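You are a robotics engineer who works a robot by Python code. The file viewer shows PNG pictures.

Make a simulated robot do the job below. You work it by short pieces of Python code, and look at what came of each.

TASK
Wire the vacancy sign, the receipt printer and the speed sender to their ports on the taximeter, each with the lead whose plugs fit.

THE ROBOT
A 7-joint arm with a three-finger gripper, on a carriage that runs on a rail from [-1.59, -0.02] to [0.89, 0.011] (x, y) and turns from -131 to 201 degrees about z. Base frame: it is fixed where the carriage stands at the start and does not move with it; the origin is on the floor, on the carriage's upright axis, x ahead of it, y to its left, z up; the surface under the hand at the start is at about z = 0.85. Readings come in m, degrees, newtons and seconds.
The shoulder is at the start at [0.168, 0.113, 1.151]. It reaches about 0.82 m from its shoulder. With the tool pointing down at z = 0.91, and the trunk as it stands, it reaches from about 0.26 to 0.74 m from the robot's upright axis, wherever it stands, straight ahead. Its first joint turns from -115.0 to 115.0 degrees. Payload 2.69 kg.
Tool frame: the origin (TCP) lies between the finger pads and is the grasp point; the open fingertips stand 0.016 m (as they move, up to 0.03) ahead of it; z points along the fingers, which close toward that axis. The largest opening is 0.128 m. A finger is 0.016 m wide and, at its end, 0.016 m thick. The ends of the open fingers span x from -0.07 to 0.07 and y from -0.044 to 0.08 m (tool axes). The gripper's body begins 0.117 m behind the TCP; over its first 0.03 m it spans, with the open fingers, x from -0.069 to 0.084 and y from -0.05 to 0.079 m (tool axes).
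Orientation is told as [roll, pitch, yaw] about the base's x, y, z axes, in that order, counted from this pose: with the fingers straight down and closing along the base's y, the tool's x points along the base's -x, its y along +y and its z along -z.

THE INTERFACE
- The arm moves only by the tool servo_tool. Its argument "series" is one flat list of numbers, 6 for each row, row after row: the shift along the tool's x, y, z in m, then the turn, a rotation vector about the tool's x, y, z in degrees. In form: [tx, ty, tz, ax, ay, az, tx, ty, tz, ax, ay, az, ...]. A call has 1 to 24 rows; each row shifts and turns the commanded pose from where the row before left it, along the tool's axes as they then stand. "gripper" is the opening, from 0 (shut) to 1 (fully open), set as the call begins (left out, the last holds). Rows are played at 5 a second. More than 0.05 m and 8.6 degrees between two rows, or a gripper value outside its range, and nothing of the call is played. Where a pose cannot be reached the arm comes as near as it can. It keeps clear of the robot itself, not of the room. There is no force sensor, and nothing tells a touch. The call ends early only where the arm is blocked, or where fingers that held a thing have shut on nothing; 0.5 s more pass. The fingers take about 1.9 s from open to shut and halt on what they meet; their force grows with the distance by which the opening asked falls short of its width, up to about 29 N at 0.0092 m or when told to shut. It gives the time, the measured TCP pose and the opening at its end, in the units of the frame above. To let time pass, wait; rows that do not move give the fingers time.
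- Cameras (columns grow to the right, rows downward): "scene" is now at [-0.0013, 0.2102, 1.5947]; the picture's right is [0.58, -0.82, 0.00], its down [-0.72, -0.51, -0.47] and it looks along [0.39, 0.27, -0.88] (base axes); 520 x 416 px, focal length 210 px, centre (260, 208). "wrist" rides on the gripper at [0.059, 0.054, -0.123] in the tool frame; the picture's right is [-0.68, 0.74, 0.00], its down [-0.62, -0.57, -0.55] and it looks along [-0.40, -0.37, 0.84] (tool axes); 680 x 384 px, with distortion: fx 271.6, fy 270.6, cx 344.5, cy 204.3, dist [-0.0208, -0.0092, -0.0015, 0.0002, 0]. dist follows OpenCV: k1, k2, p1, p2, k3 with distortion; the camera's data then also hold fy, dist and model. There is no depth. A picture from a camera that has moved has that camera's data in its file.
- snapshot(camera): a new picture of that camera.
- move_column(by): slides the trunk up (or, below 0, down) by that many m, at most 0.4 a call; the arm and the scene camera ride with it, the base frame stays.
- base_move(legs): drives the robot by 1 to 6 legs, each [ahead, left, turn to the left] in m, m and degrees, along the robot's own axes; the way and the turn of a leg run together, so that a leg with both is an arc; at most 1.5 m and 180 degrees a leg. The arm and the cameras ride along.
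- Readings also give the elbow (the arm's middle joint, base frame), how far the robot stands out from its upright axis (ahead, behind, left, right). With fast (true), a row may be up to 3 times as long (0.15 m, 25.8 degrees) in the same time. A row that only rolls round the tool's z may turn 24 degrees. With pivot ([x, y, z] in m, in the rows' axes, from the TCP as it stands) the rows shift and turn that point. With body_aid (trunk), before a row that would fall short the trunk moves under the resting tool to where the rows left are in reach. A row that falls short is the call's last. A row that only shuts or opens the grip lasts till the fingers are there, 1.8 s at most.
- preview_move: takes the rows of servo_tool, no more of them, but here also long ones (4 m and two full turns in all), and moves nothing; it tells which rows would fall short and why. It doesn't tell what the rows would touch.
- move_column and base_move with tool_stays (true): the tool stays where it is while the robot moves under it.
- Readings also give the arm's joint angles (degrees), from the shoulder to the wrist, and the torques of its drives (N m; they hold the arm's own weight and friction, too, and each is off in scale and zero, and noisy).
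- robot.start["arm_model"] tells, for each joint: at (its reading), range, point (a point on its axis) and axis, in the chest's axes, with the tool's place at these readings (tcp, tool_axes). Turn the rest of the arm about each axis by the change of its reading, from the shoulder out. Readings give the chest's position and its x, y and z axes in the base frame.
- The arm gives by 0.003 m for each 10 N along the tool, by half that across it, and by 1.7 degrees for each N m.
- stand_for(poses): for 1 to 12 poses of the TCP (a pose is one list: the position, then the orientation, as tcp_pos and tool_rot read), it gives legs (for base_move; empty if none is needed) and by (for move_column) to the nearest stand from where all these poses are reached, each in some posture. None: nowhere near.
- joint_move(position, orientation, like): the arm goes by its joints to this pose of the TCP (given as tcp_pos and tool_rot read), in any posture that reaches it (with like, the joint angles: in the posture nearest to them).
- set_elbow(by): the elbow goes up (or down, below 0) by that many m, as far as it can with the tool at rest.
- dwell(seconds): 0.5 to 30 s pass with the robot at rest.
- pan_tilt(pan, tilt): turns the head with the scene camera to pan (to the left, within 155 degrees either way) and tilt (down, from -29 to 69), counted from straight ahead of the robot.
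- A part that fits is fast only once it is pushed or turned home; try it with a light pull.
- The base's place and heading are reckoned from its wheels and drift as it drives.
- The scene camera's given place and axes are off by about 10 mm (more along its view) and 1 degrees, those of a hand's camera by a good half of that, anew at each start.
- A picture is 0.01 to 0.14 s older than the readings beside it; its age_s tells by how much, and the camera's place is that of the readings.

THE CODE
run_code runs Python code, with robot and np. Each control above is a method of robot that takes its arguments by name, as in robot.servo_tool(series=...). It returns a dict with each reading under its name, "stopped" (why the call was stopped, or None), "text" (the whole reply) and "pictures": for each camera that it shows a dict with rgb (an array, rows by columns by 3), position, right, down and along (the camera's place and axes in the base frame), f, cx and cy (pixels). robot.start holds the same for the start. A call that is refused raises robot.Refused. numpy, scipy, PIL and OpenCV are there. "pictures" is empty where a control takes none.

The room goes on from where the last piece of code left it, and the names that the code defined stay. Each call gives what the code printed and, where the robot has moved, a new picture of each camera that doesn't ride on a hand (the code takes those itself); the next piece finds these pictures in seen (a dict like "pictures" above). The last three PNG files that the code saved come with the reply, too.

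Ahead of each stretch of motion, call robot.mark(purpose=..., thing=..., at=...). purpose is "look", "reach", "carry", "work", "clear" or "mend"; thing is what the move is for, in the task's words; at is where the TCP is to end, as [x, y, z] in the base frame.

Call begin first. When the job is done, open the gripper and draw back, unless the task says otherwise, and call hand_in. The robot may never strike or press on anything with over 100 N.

Request:
begin()

```text
The code runs in /workdir/runs/start0.
time_s: 0.0
tcp_pos: [0.1692, 0.3773, 1.1874]
tool_rot: [0.0, 0.0, 0.0]
finger_gap: 0.1279
joint angles: [-46.3, -43.6, -1.4, 98.2, -30.9, 100.1, 59.0]
joint torques: [-0.22, 0.09, -7.47, -6.0, 0.0, -0.03, -0.03]
elbow: [0.1682, 0.1397, 1.4603]
trunk travel left (down, up): [-0.788, 0.202]
robot x, y, heading: [0.0041, 0.0003, -0.2]
stands out: [1.101, 1.801, 0.466, 0.219]
chest position: [0.0, 0.0002, 1.1704]
chest axes: [[1.0, 0.0, 0.0], [0.0, 1.0, 0.0], [0.0, 0.0, 1.0]]
head pan, tilt: [35.2, 61.7]
at 0 s; pictures: scene
```

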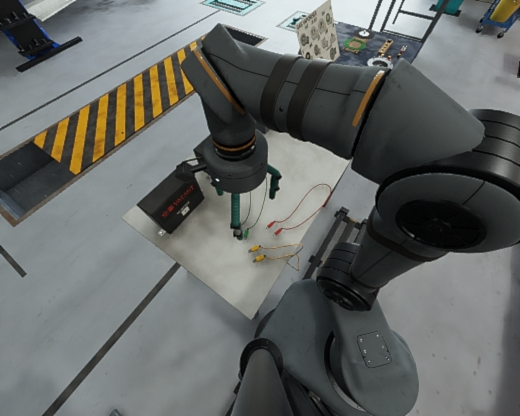

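```python
from PIL import Image
import cv2, os
print(robot.start.keys())
print(robot.start['text'])
print(robot.start['arm_model'])
def save(p,name,s=2,crop=None):
    im=Image.fromarray(p['rgb'])
    if crop: im=im.crop(crop)
    im=im.resize((int(im.width*s),int(im.height*s)),Image.LANCZOS); im.save(name)
r=robot.snapshot(camera='wrist'); w0=r['pictures']['wrist']; print(r['text']); print({k:v for k,v in w0.items() if k!='rgb'})
r=robot.snapshot(camera='scene'); s0=r['pictures']['scene']; print({k:v for k,v in s0.items() if k!='rgb'})
save(w0,'w0.png',2); save(s0,'s0.png',5,(110,110,370,330))
```

```text
dict_keys(['stopped', 'text', 'time_s', 'tcp_pos', 'tool_rot', 'finger_gap', 'joint angles', 'joint torques', 'elbow', 'trunk travel left (down, up)', 'robot x, y, heading', 'stands out', 'chest position', 'chest axes', 'head pan, tilt', 'pictures', 'arm_model'])
time_s: 0.0
tcp_pos: [0.1692, 0.3773, 1.1874]
tool_rot: [0.0, 0.0, 0.0]
finger_gap: 0.1279
joint angles: [-46.3, -43.6, -1.4, 98.2, -30.9, 100.1, 59.0]
joint torques: [-0.22, 0.09, -7.47, -6.0, 0.0, -0.03, -0.03]
elbow: [0.1682, 0.1397, 1.4603]
trunk travel left (down, up): [-0.788, 0.202]
robot x, y, heading: [0.0041, 0.0003, -0.2]
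stands out: [1.101, 1.801, 0.466, 0.219]
chest position: [0.0, 0.0002, 1.1704]
chest axes: [[1.0, 0.0, 0.0], [0.0, 1.0, 0.0], [0.0, 0.0, 1.0]]
head pan, tilt: [35.2, 61.7]
{'at': [-46.3, -43.58, -1.42, 98.2, -30.86, 100.14, 59.01], 'range': [[-112.0, 112.0], [-135.0, 135.0], [-18.0, 155.0], [2.0, 147.0], [-164.0, 164.0], [-164.0, 164.0], [-172.0, 172.0]], 'point': [[0.06, 0.0, -0.1], [0.1685, 0.1135, -0.02], [0.1685, 0.1135, 0.0], [0.1685, 0.1415, 0.288], [0.1687, 0.2197, 0.314], [0.1691, 0.3771, 0.2953], [0.1691, 0.3771, 0.2253]], 'axis': [[0.0, 0.0, -1.0], [0.0, 0.0, -1.0], [-1.0, 0.0022, 0.0], [-1.0, 0.0022, 0.0], [0.0022, 0.993, -0.1182], [-0.7424, 0.4458, -0.5002], [0.0, 0.0, -1.0]], 'slides': [False, False, False, False, False, False, False], 'tcp': [0.1691, 0.3771, 0.0153], 'tool_axes': [[-1.0, 0.0, 0.0], [0.0, 1.0, 0.0], [0.0, 0.0, -1.0]]}
taken
{'position': array([0.1094, 0.4321, 1.31  ]), 'right': array([ 0.6765,  0.7365, -0.0013]), 'down': array([ 0.6161, -0.5649,  0.5489]), 'along': array([ 0.4035, -0.3721, -0.8359]), 'f': 271.6, 'cx': 344.5, 'cy': 204.3, 'fy': 270.6, 'dist': array([-0.0208, -0.0092, -0.0015,  0.0002,  0.    ]), 'model': 'radial', 'age_s': 0.056}
{'position': array([-1.3000e-03,  2.1020e-01,  1.5947e+00]), 'right': array([ 0.5771, -0.8167,  0.    ]), 'down': array([-0.7191, -0.5081, -0.474 ]), 'along': array([ 0.3871,  0.2735, -0.8805]), 'f': 210.0, 'cx': 260.0, 'cy': 208.0, 'age_s': 0.047}
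at 0 s; pictures: w0.png, s0.png
```

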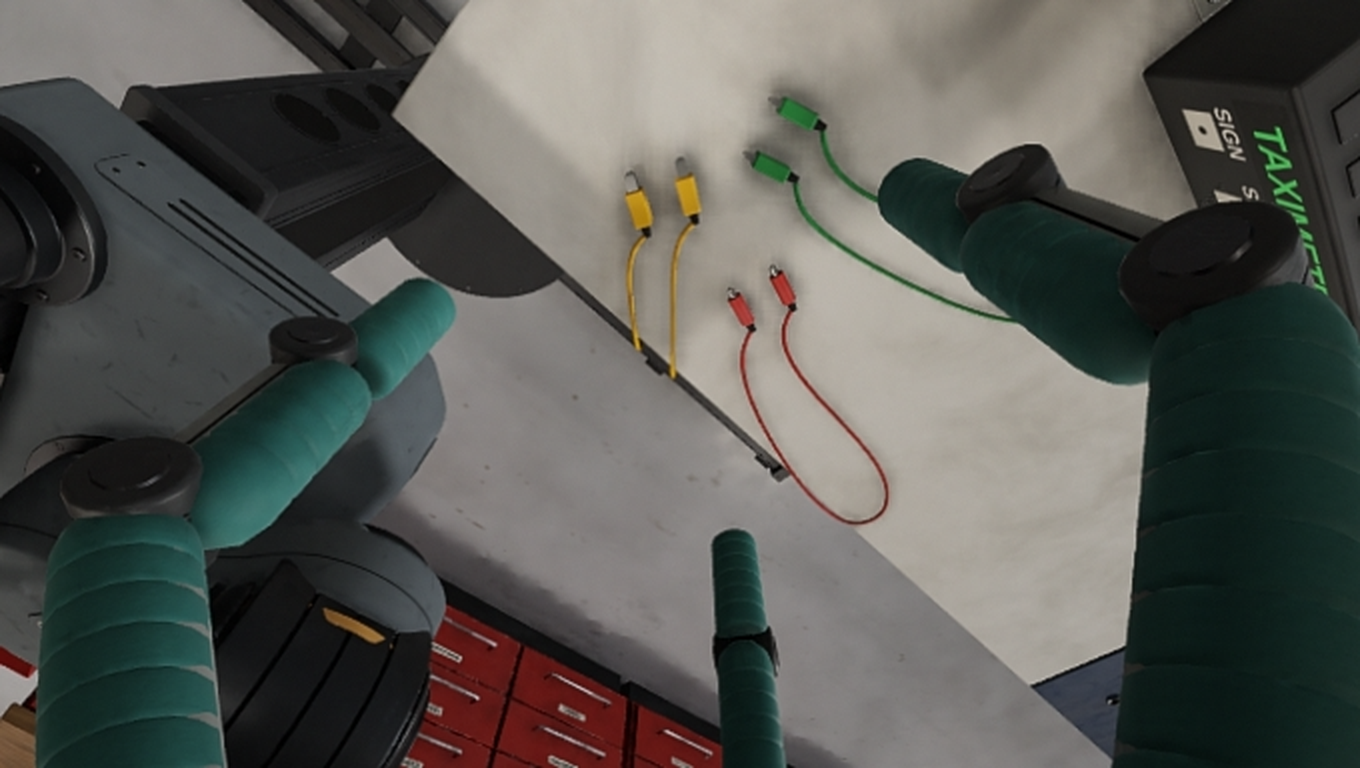

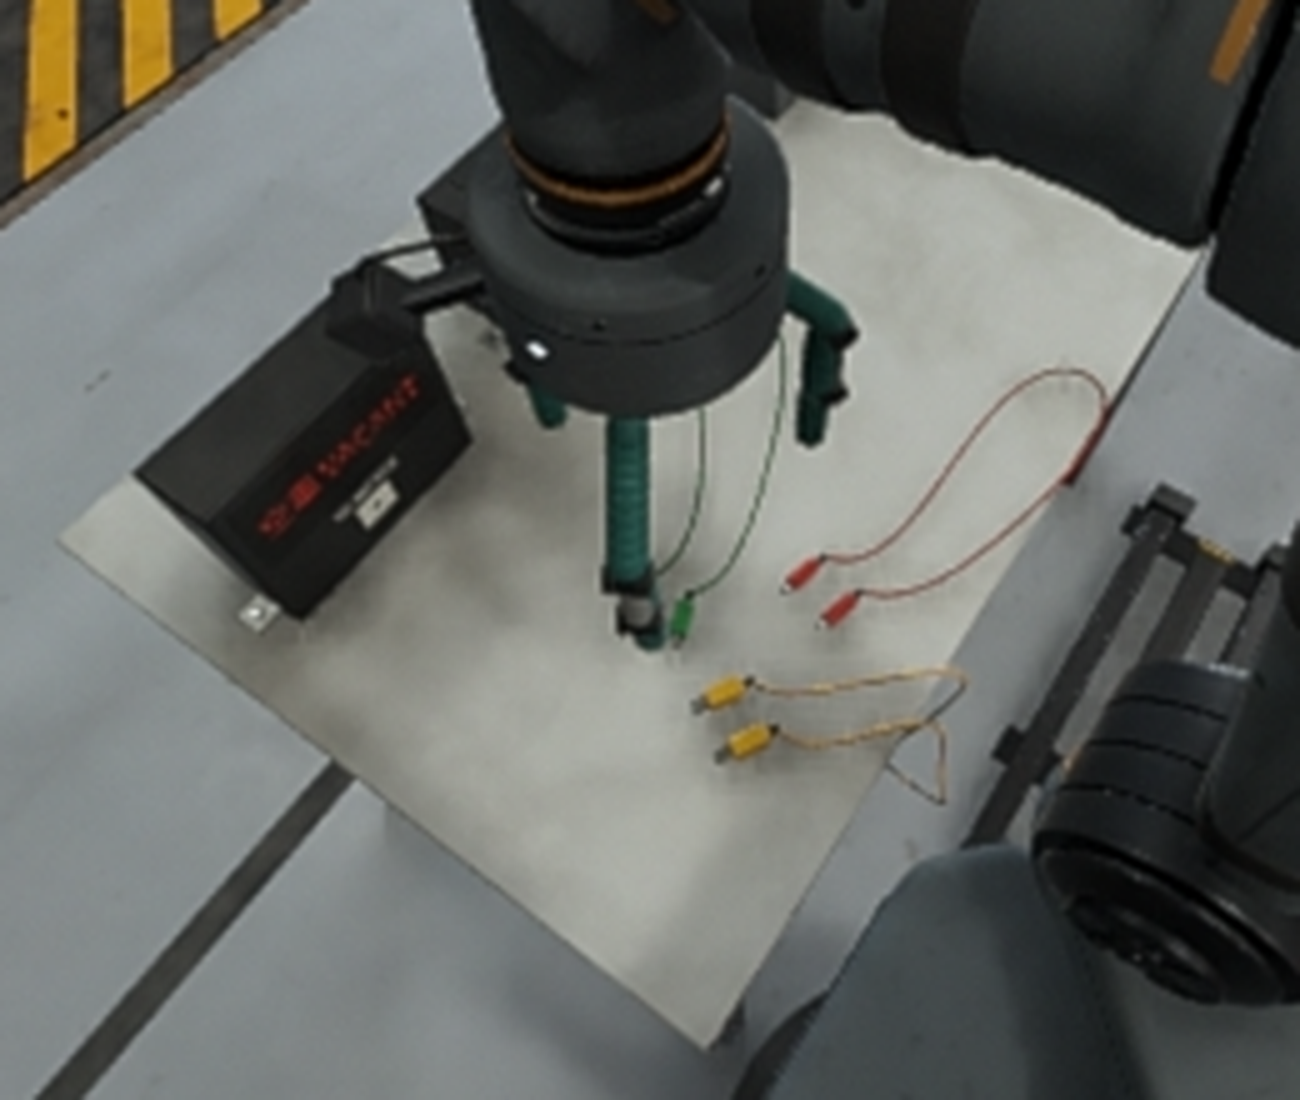

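```python
from scipy.spatial.transform import Rotation as Rot
np.set_printoptions(precision=4,suppress=True,linewidth=160)
def ray(p,u,v):
    if 'dist' in p and p['dist'] is not None:
        K=np.array([[p['f'],0,p['cx']],[0,p['fy'],p['cy']],[0,0,1]])
        x,y=cv2.undistortPoints(np.array([[[u,v]]],float),K,np.array(p['dist']))[0,0]
    else:
        x=(u-p['cx'])/p['f']; y=(v-p['cy'])/p['f']
    d=x*p['right']+y*p['down']+p['along']
    return np.array(p['position']),d/np.linalg.norm(d)
def onz(p,u,v,z=0.85):
    o,d=ray(p,u,v); return o+d*(z-o[2])/d[2]
def proj(p,X):
    X=np.atleast_2d(X)-p['position']
    c=np.stack([X@p['right'],X@p['down'],X@p['along']],1)
    x=c[:,0]/c[:,2]; y=c[:,1]/c[:,2]
    if 'dist' in p:
        k1,k2,p1,p2,k3=p['dist']; r2=x*x+y*y; g=1+k1*r2+k2*r2*r2
        x,y=x*g+2*p1*x*y+p2*(r2+2*x*x), y*g+p1*(r2+2*y*y)+2*p2*x*y
    return np.stack([p['cx']+p['f']*x,p['cy']+p.get('fy',p['f'])*y],1)
def tri(obs):
    A=np.zeros((3,3));b=np.zeros(3);rs=[]
    for p,u,v in obs:
        o,d=ray(p,u,v); M=np.eye(3)-np.outer(d,d); A+=M;b+=M@o; rs.append((o,M))
    X=np.linalg.solve(A,b)
    return X,[round(float(np.linalg.norm(M@(X-o))),4) for o,M in rs]
S=lambda x,y:(110+x/5,110+y/5)
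for n,a,b in [('y1',(750,740),(639,210)),('y2',(725,692),(687,195)),('r1',(840,608),(741,310)),('r2',(803,573),(783,288)),('g',(683,618),(771,167)),('corner',(708,1050),(393,116))]:
    print(n,tri([(s0,*S(*a)),(w0,b[0]/2,b[1]/2)]),onz(s0,*S(*a)),onz(w0,b[0]/2,b[1]/2))
for n,a in [('tl',(58,541)),('edge',(1200,255)),('sign bl',(302,620)),('sign br',(472,440)),('far',(800,100))]:
    print(n,onz(s0,*S(*a)))
print('taxi corner',onz(w0,1145/2,73/2), 'g2',onz(w0,798/2,113/2))
save(s0,'s0.png',3)
```

```text
y1 (array([0.1622, 0.3264, 0.8392]), [0.0008, 0.0008]) [0.1605 0.3245 0.85  ] [0.1602 0.329  0.85  ]
y2 (array([0.1816, 0.3633, 0.8339]), [0.0011, 0.0011]) [0.1788 0.3598 0.85  ] [0.1782 0.3659 0.85  ]
r1 (array([0.2912, 0.3302, 0.8296]), [0.0009, 0.0009]) [0.2824 0.327  0.85  ] [0.2844 0.3345 0.85  ]
r2 (array([0.3025, 0.3719, 0.8229]), [0.0016, 0.0016]) [0.2903 0.3661 0.85  ] [0.2934 0.3752 0.85  ]
g (array([0.2149, 0.4284, 0.8187]), [0.001, 0.001]) [0.2071 0.4195 0.85  ] [0.2072 0.4289 0.85  ]
corner (array([-0.0166,  0.235 ,  0.8369]), [0.0026, 0.0026]) [-0.0141  0.2333  0.85  ] [-0.0154  0.2417  0.85  ]
tl [-0.0245  0.8589  0.85  ]
edge [0.7636 0.246  0.85  ]
sign bl [0.0398 0.6535 0.85  ]
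sign br [0.2318 0.6563 0.85  ]
far [0.7193 0.6577 0.85  ]
taxi corner [0.3404 0.6759 0.85  ] g2 [0.191  0.4672 0.85  ]
at 0 s; pictures: s0.png
```

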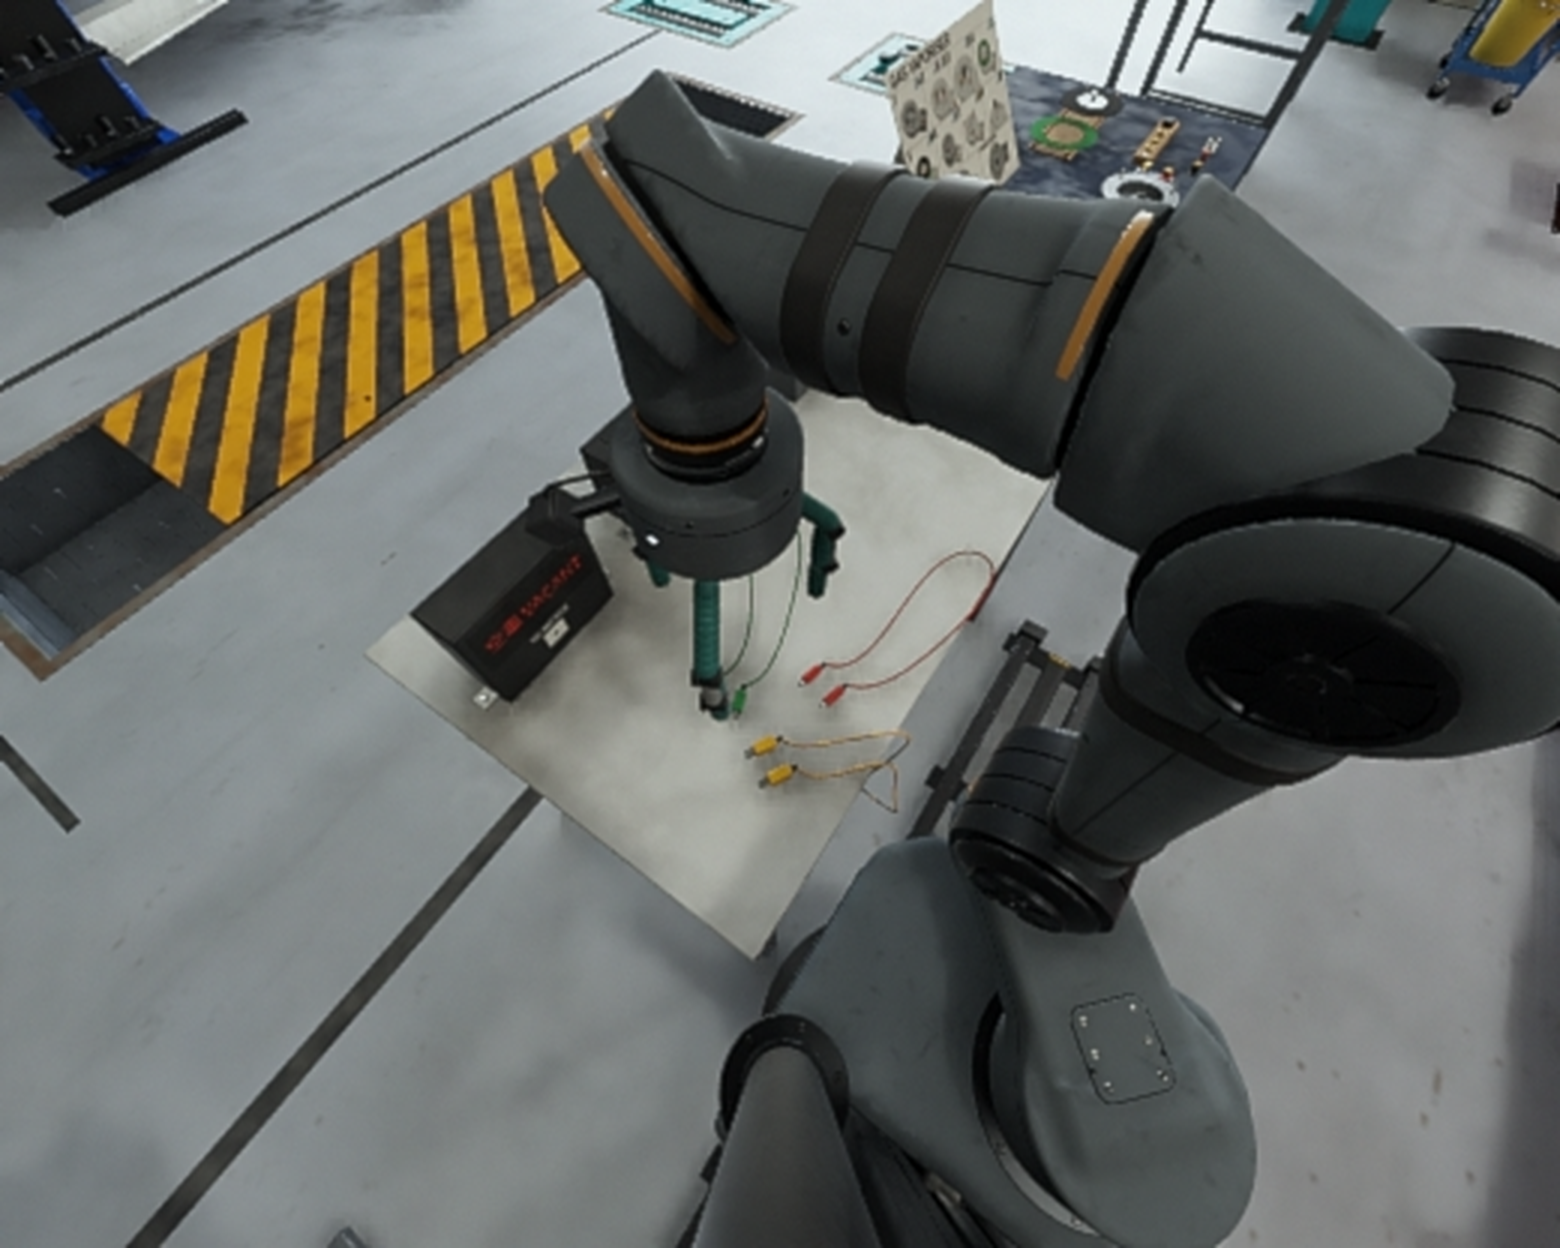

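```python
def avg(cam,n=6):
    ps=[robot.snapshot(camera=cam)['pictures'][cam] for _ in range(n)]
    p=dict(ps[-1]); a=np.mean([q['rgb'].astype(float) for q in ps],0); p['rgb']=np.clip(a+.5,0,255).astype(np.uint8)
    p['sd']=np.std([q['rgb'].astype(float) for q in ps],0).mean()
    return p
w0=avg('wrist'); print(w0['sd'])
save(w0,'a.png',9,(290,30,440,180)); save(w0,'b.png',9,(560,0,680,150))
s0=avg('scene'); print(s0['sd']); save(s0,'c.png',12,(125,155,215,245))
```

```text
4.77410120745404
0.662725363731068
at 0 s; pictures: a.png, b.png, c.png
```

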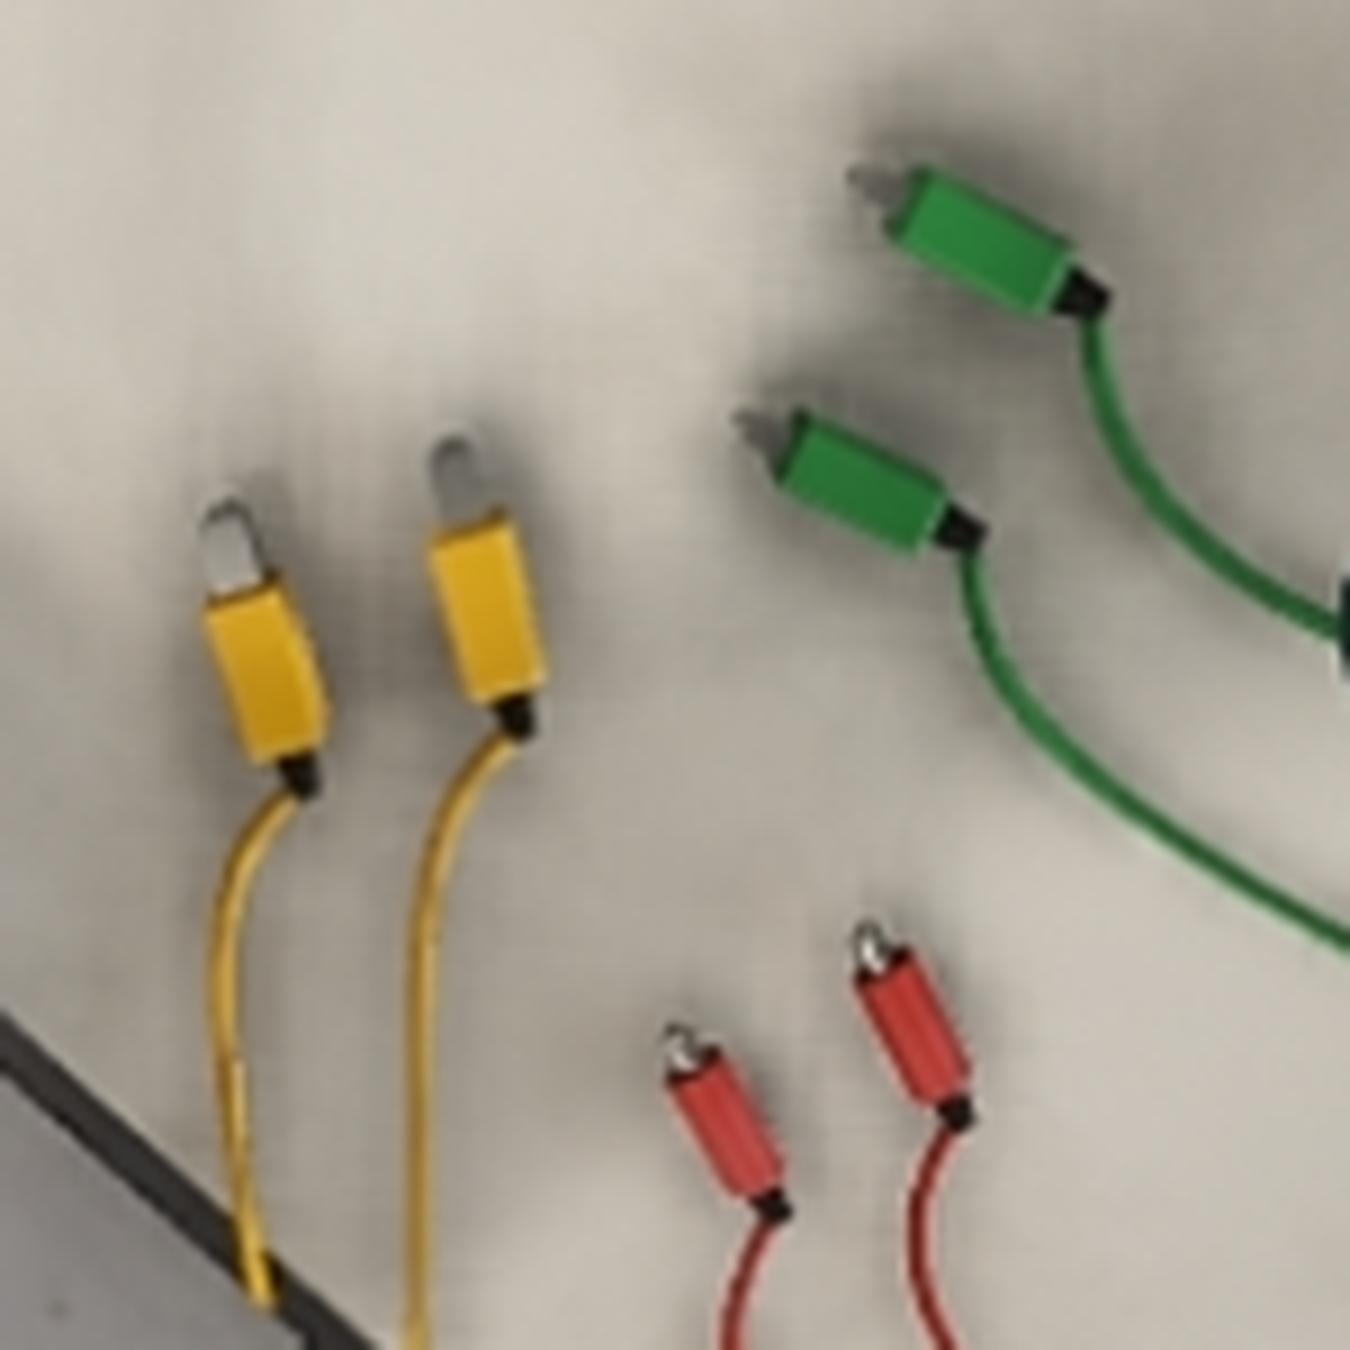

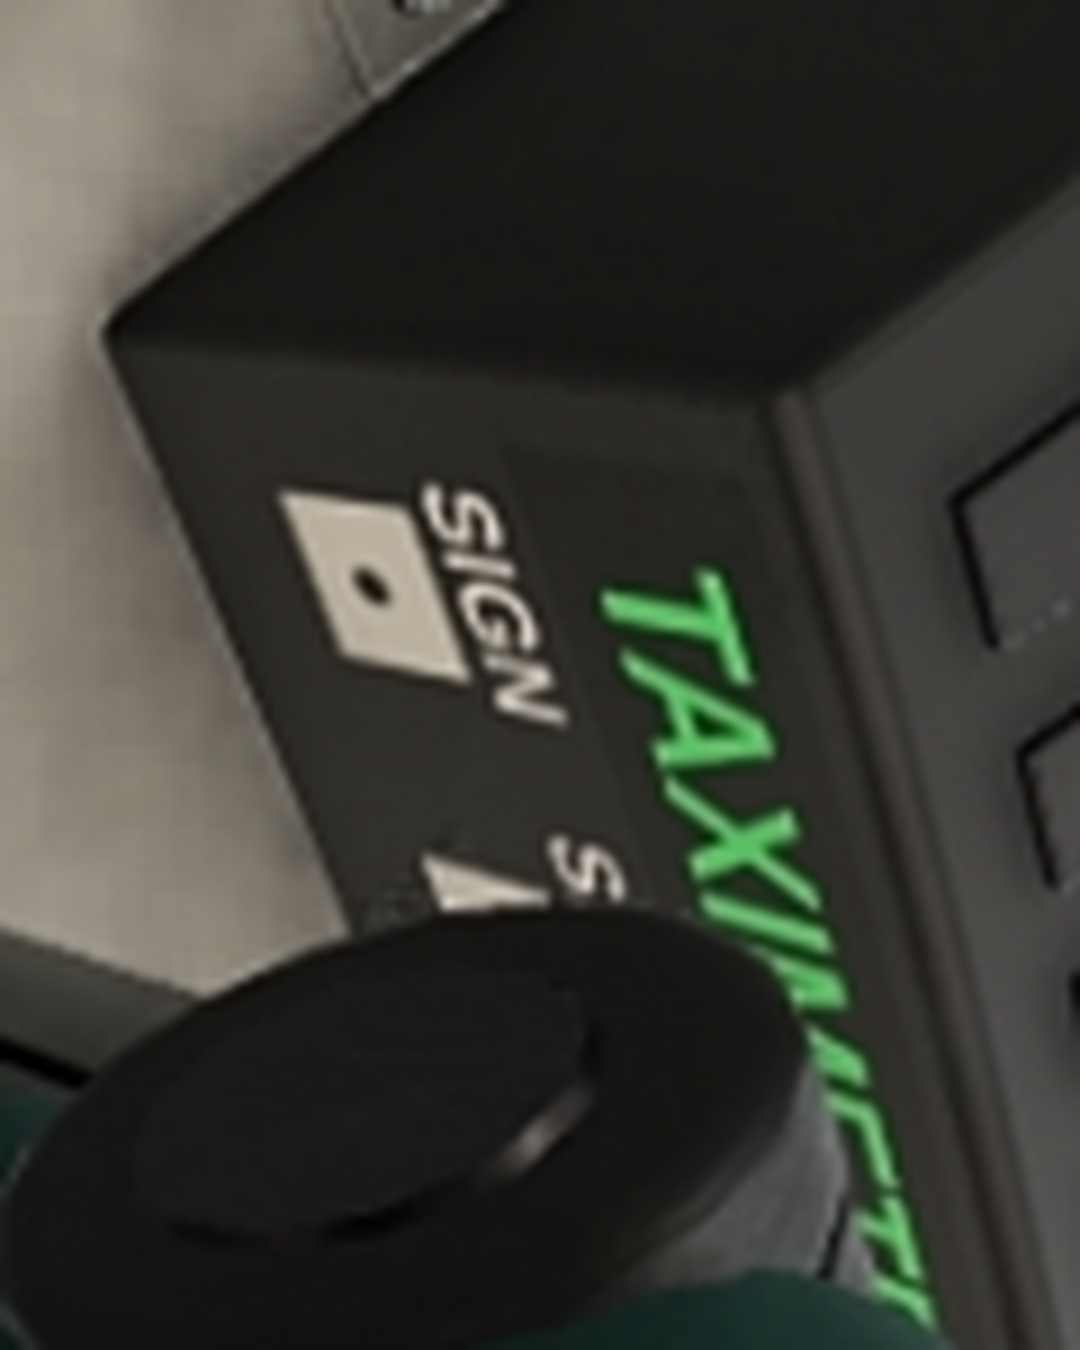

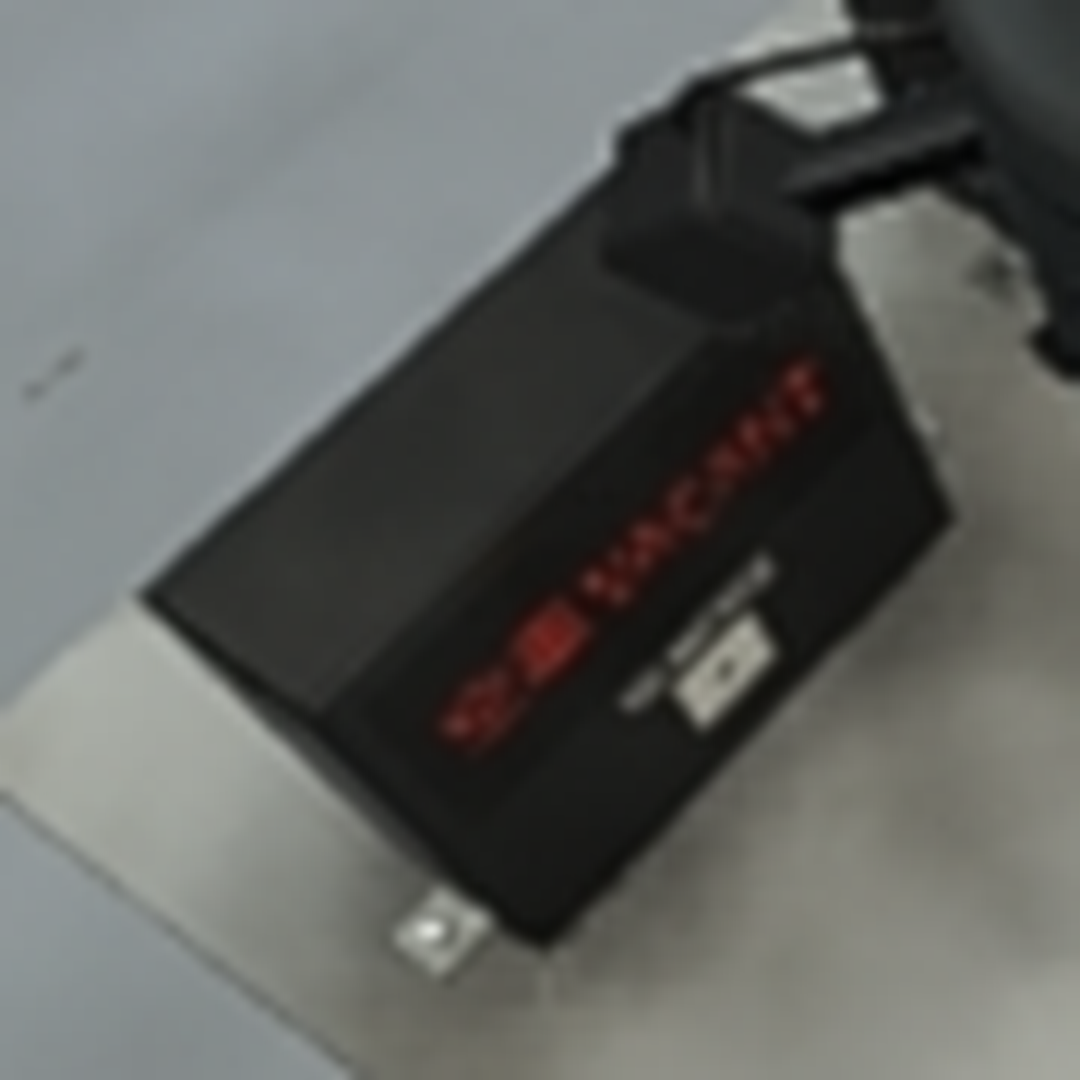

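```python
R0=np.diag([-1.,1,-1])
def Rof(rpy): return Rot.from_euler('xyz',rpy,degrees=True).as_matrix()@R0
def rpyof(R): return Rot.from_matrix(R@R0).as_euler('xyz',degrees=True)
def rv(v): return Rot.from_rotvec(np.radians(v)).as_matrix()
cmd={'p':np.array(robot.start['tcp_pos']),'R':Rof(robot.start['tool_rot'])}
last=robot.start
def rows_from(poses,p0=None,Rs=None):
    p=cmd['p'] if p0 is None else p0; R=cmd['R'] if Rs is None else Rs; out=[]
    for q,Q in poses:
        out.append(list(R.T@(q-p))+list(np.degrees(Rot.from_matrix(R.T@Q).as_rotvec()))); p,R=q,Q
    return out
def interp(p,R,q,Q,step=0.04,ang=8.0,n=None):
    w=Rot.from_matrix(R.T@Q).as_rotvec()
    n=n or max(1,int(np.ceil(max(np.linalg.norm(q-p)/step,np.degrees(np.linalg.norm(w))/ang)-1e-9)))
    return [(p+(q-p)*i/n,R@Rot.from_rotvec(w*i/n).as_matrix()) for i in range(1,n+1)]
def flat(rows): return [float(x) for r in rows for x in r]
poses=interp(cmd['p'],cmd['R'],np.array([0.32,0.37,1.05]),Rof([0,0,165]),n=21)
print(robot.preview_move(series=flat(rows_from(poses)))['text'])
```

```text
every row is in reach
at 0 s; pictures: scene
```

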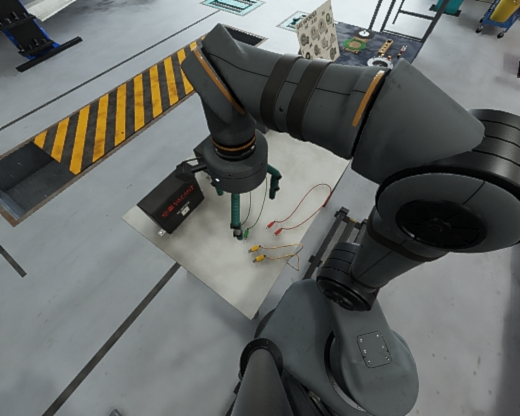

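```python
log=[]
def play(poses,gripper=None,quiet=False,**kw):
    global last
    for i in range(0,len(poses),24):
        ch=poses[i:i+24]
        a=dict(series=flat(rows_from(ch)),**kw)
        if gripper is not None and i==0: a['gripper']=float(gripper)
        r=robot.servo_tool(**a); last=r
        cmd['p'],cmd['R']=ch[-1][0].copy(),ch[-1][1].copy()
        log.append((dict(cmd),{k:v for k,v in r.items() if k!='pictures'}))
        if r['stopped']: print('STOPPED',r['stopped']); break
    if not quiet:
        print(r['text'])
    print('cmd',cmd['p'],rpyof(cmd['R']),'meas-cmd mm',(np.array(r['tcp_pos'])-cmd['p'])*1000,'deg',np.degrees(Rot.from_matrix(Rof(r['tool_rot'])@cmd['R'].T).as_rotvec()).round(2),'gap',r['finger_gap'])
    return r
W={}
def shot(name,n=4):
    p=avg('wrist',n); p['tcp']=np.array(last['tcp_pos']); p['R']=Rof(last['tool_rot']); p['gap']=last['finger_gap']; p['cmd']=dict(cmd); W[name]=p; return p
w0['tcp']=cmd['p'].copy(); w0['R']=cmd['R'].copy(); W['w0']=w0
robot.mark(purpose='reach',thing='red lead, first plug',at=[0.29,0.37,0.86])
r=play(poses[:11])
print(r['pictures'].keys())
save(shot('w1'),'w1.png',2.3)
```

```text
time_s: 2.7
tcp_pos: [0.2488, 0.3734, 1.116]
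tool_rot: [0.1, 0.1, 86.4]
finger_gap: 0.1279
joint angles: [-28.4, -52.1, 8.1, 104.0, -22.8, 80.5, -28.9]
joint torques: [-0.71, 0.35, -9.26, -6.15, -0.08, 0.08, 0.02]
elbow: [0.2111, 0.1485, 1.4493]
joints allow a turn about the tool's z of: [210.0, -140.0]
trunk travel left (down, up): [-0.788, 0.202]
robot x, y, heading: [0.0041, 0.0003, -0.2]
stands out: [1.101, 1.801, 0.452, 0.218]
chest position: [-0.0001, 0.0002, 1.1704]
chest axes: [[1.0, 0.0, 0.0001], [0.0, 1.0, 0.0], [-0.0001, 0.0, 1.0]]
head pan, tilt: [35.2, 61.7]
cmd [0.2482 0.3735 1.1154] [ 0.      0.     86.4286] meas-cmd mm [ 0.6095 -0.0762  0.5714] deg [-0.09  0.11 -0.03] gap 0.1279
dict_keys([])
at 3 s; pictures: scene, w1.png
```

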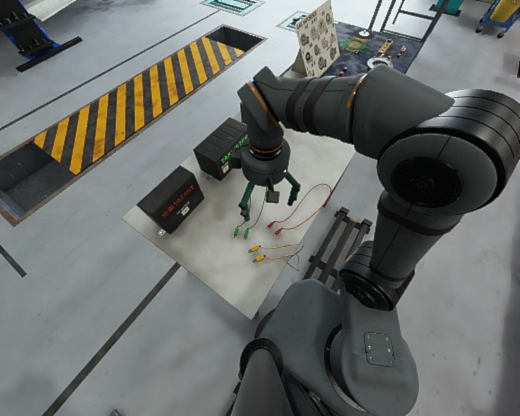

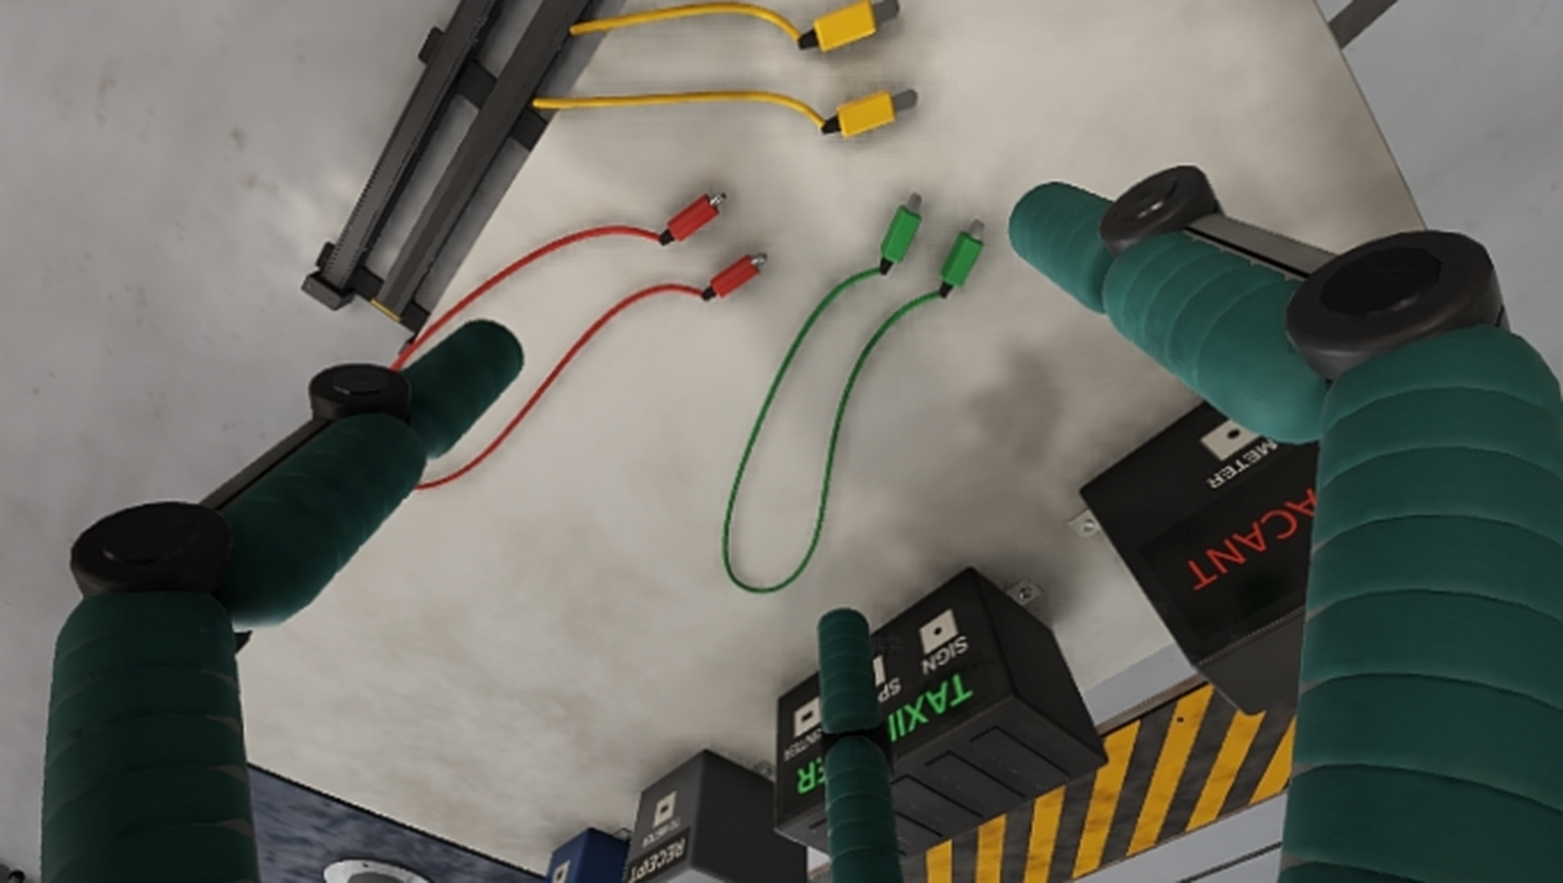

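```python
w1=W['w1']
A=lambda x,y:(x/2.3,y/2.3)
B=lambda x,y:(560+x/9,y/9)
Cc=lambda x,y:(290+x/9,30+y/9)
D=lambda x,y:(125+x/12,155+y/12)
print('taxi bottom corner',tri([(w0,*B(105,330)),(w1,*A(973,567))]))
print('taxi top corner',tri([(w0,*B(785,400)),(w1,*A(1010,698))]))
print('SIGN port',tri([(w0,*B(372,587)),(w1,*A(939,632))]))
print('sign port',tri([(s0,*D(727,668)),(w1,*A(1233,434))]))
print('sign corner',tri([(s0,*D(955,515)),(w1,*A(1080,491))]))
for n,a,b in [('y1',(300,780),(807,41)),('y2',(515,720),(831,127)),('g1',(962,527),(885,266)),('g2',(1085,295),(945,289)),('r1',(772,1207),(666,238)),('r2',(955,1112),(709,294))]:
    print(n,tri([(w0,*Cc(*a)),(w1,*A(*b))]))
save(w1,'a.png',8,(275,0,445,145)); 
im=Image.fromarray(w1['rgb']).crop((225,235,445,384)).rotate(180); im.resize((im.width*7,im.height*7),Image.LANCZOS).save('b.png')
s1=avg('scene'); save(s1,'c.png',7,(115,105,335,285))
```

```text
taxi bottom corner (array([0.3443, 0.6804, 0.838 ]), [0.0014, 0.0014])
taxi top corner (array([0.3524, 0.6866, 0.961 ]), [0.0003, 0.0003])
SIGN port (array([0.3916, 0.6812, 0.8785]), [0.0006, 0.0006])
sign port (array([0.1362, 0.6474, 0.9026]), [0.003, 0.003])
sign corner (array([0.2307, 0.6498, 0.8643]), [0.0031, 0.0031])
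y1 (array([0.1777, 0.3174, 0.8427]), [0.0017, 0.0017])
y2 (array([0.197 , 0.3551, 0.8432]), [0.0014, 0.0014])
g1 (array([0.2283, 0.4371, 0.8337]), [0.0014, 0.0014])
g2 (array([0.2111, 0.4755, 0.8363]), [0.0017, 0.0017])
r1 (array([0.3118, 0.3255, 0.8312]), [0.0011, 0.0011])
r2 (array([0.32  , 0.3676, 0.8328]), [0.0011, 0.0011])
at 3 s; pictures: a.png, b.png, c.png
```

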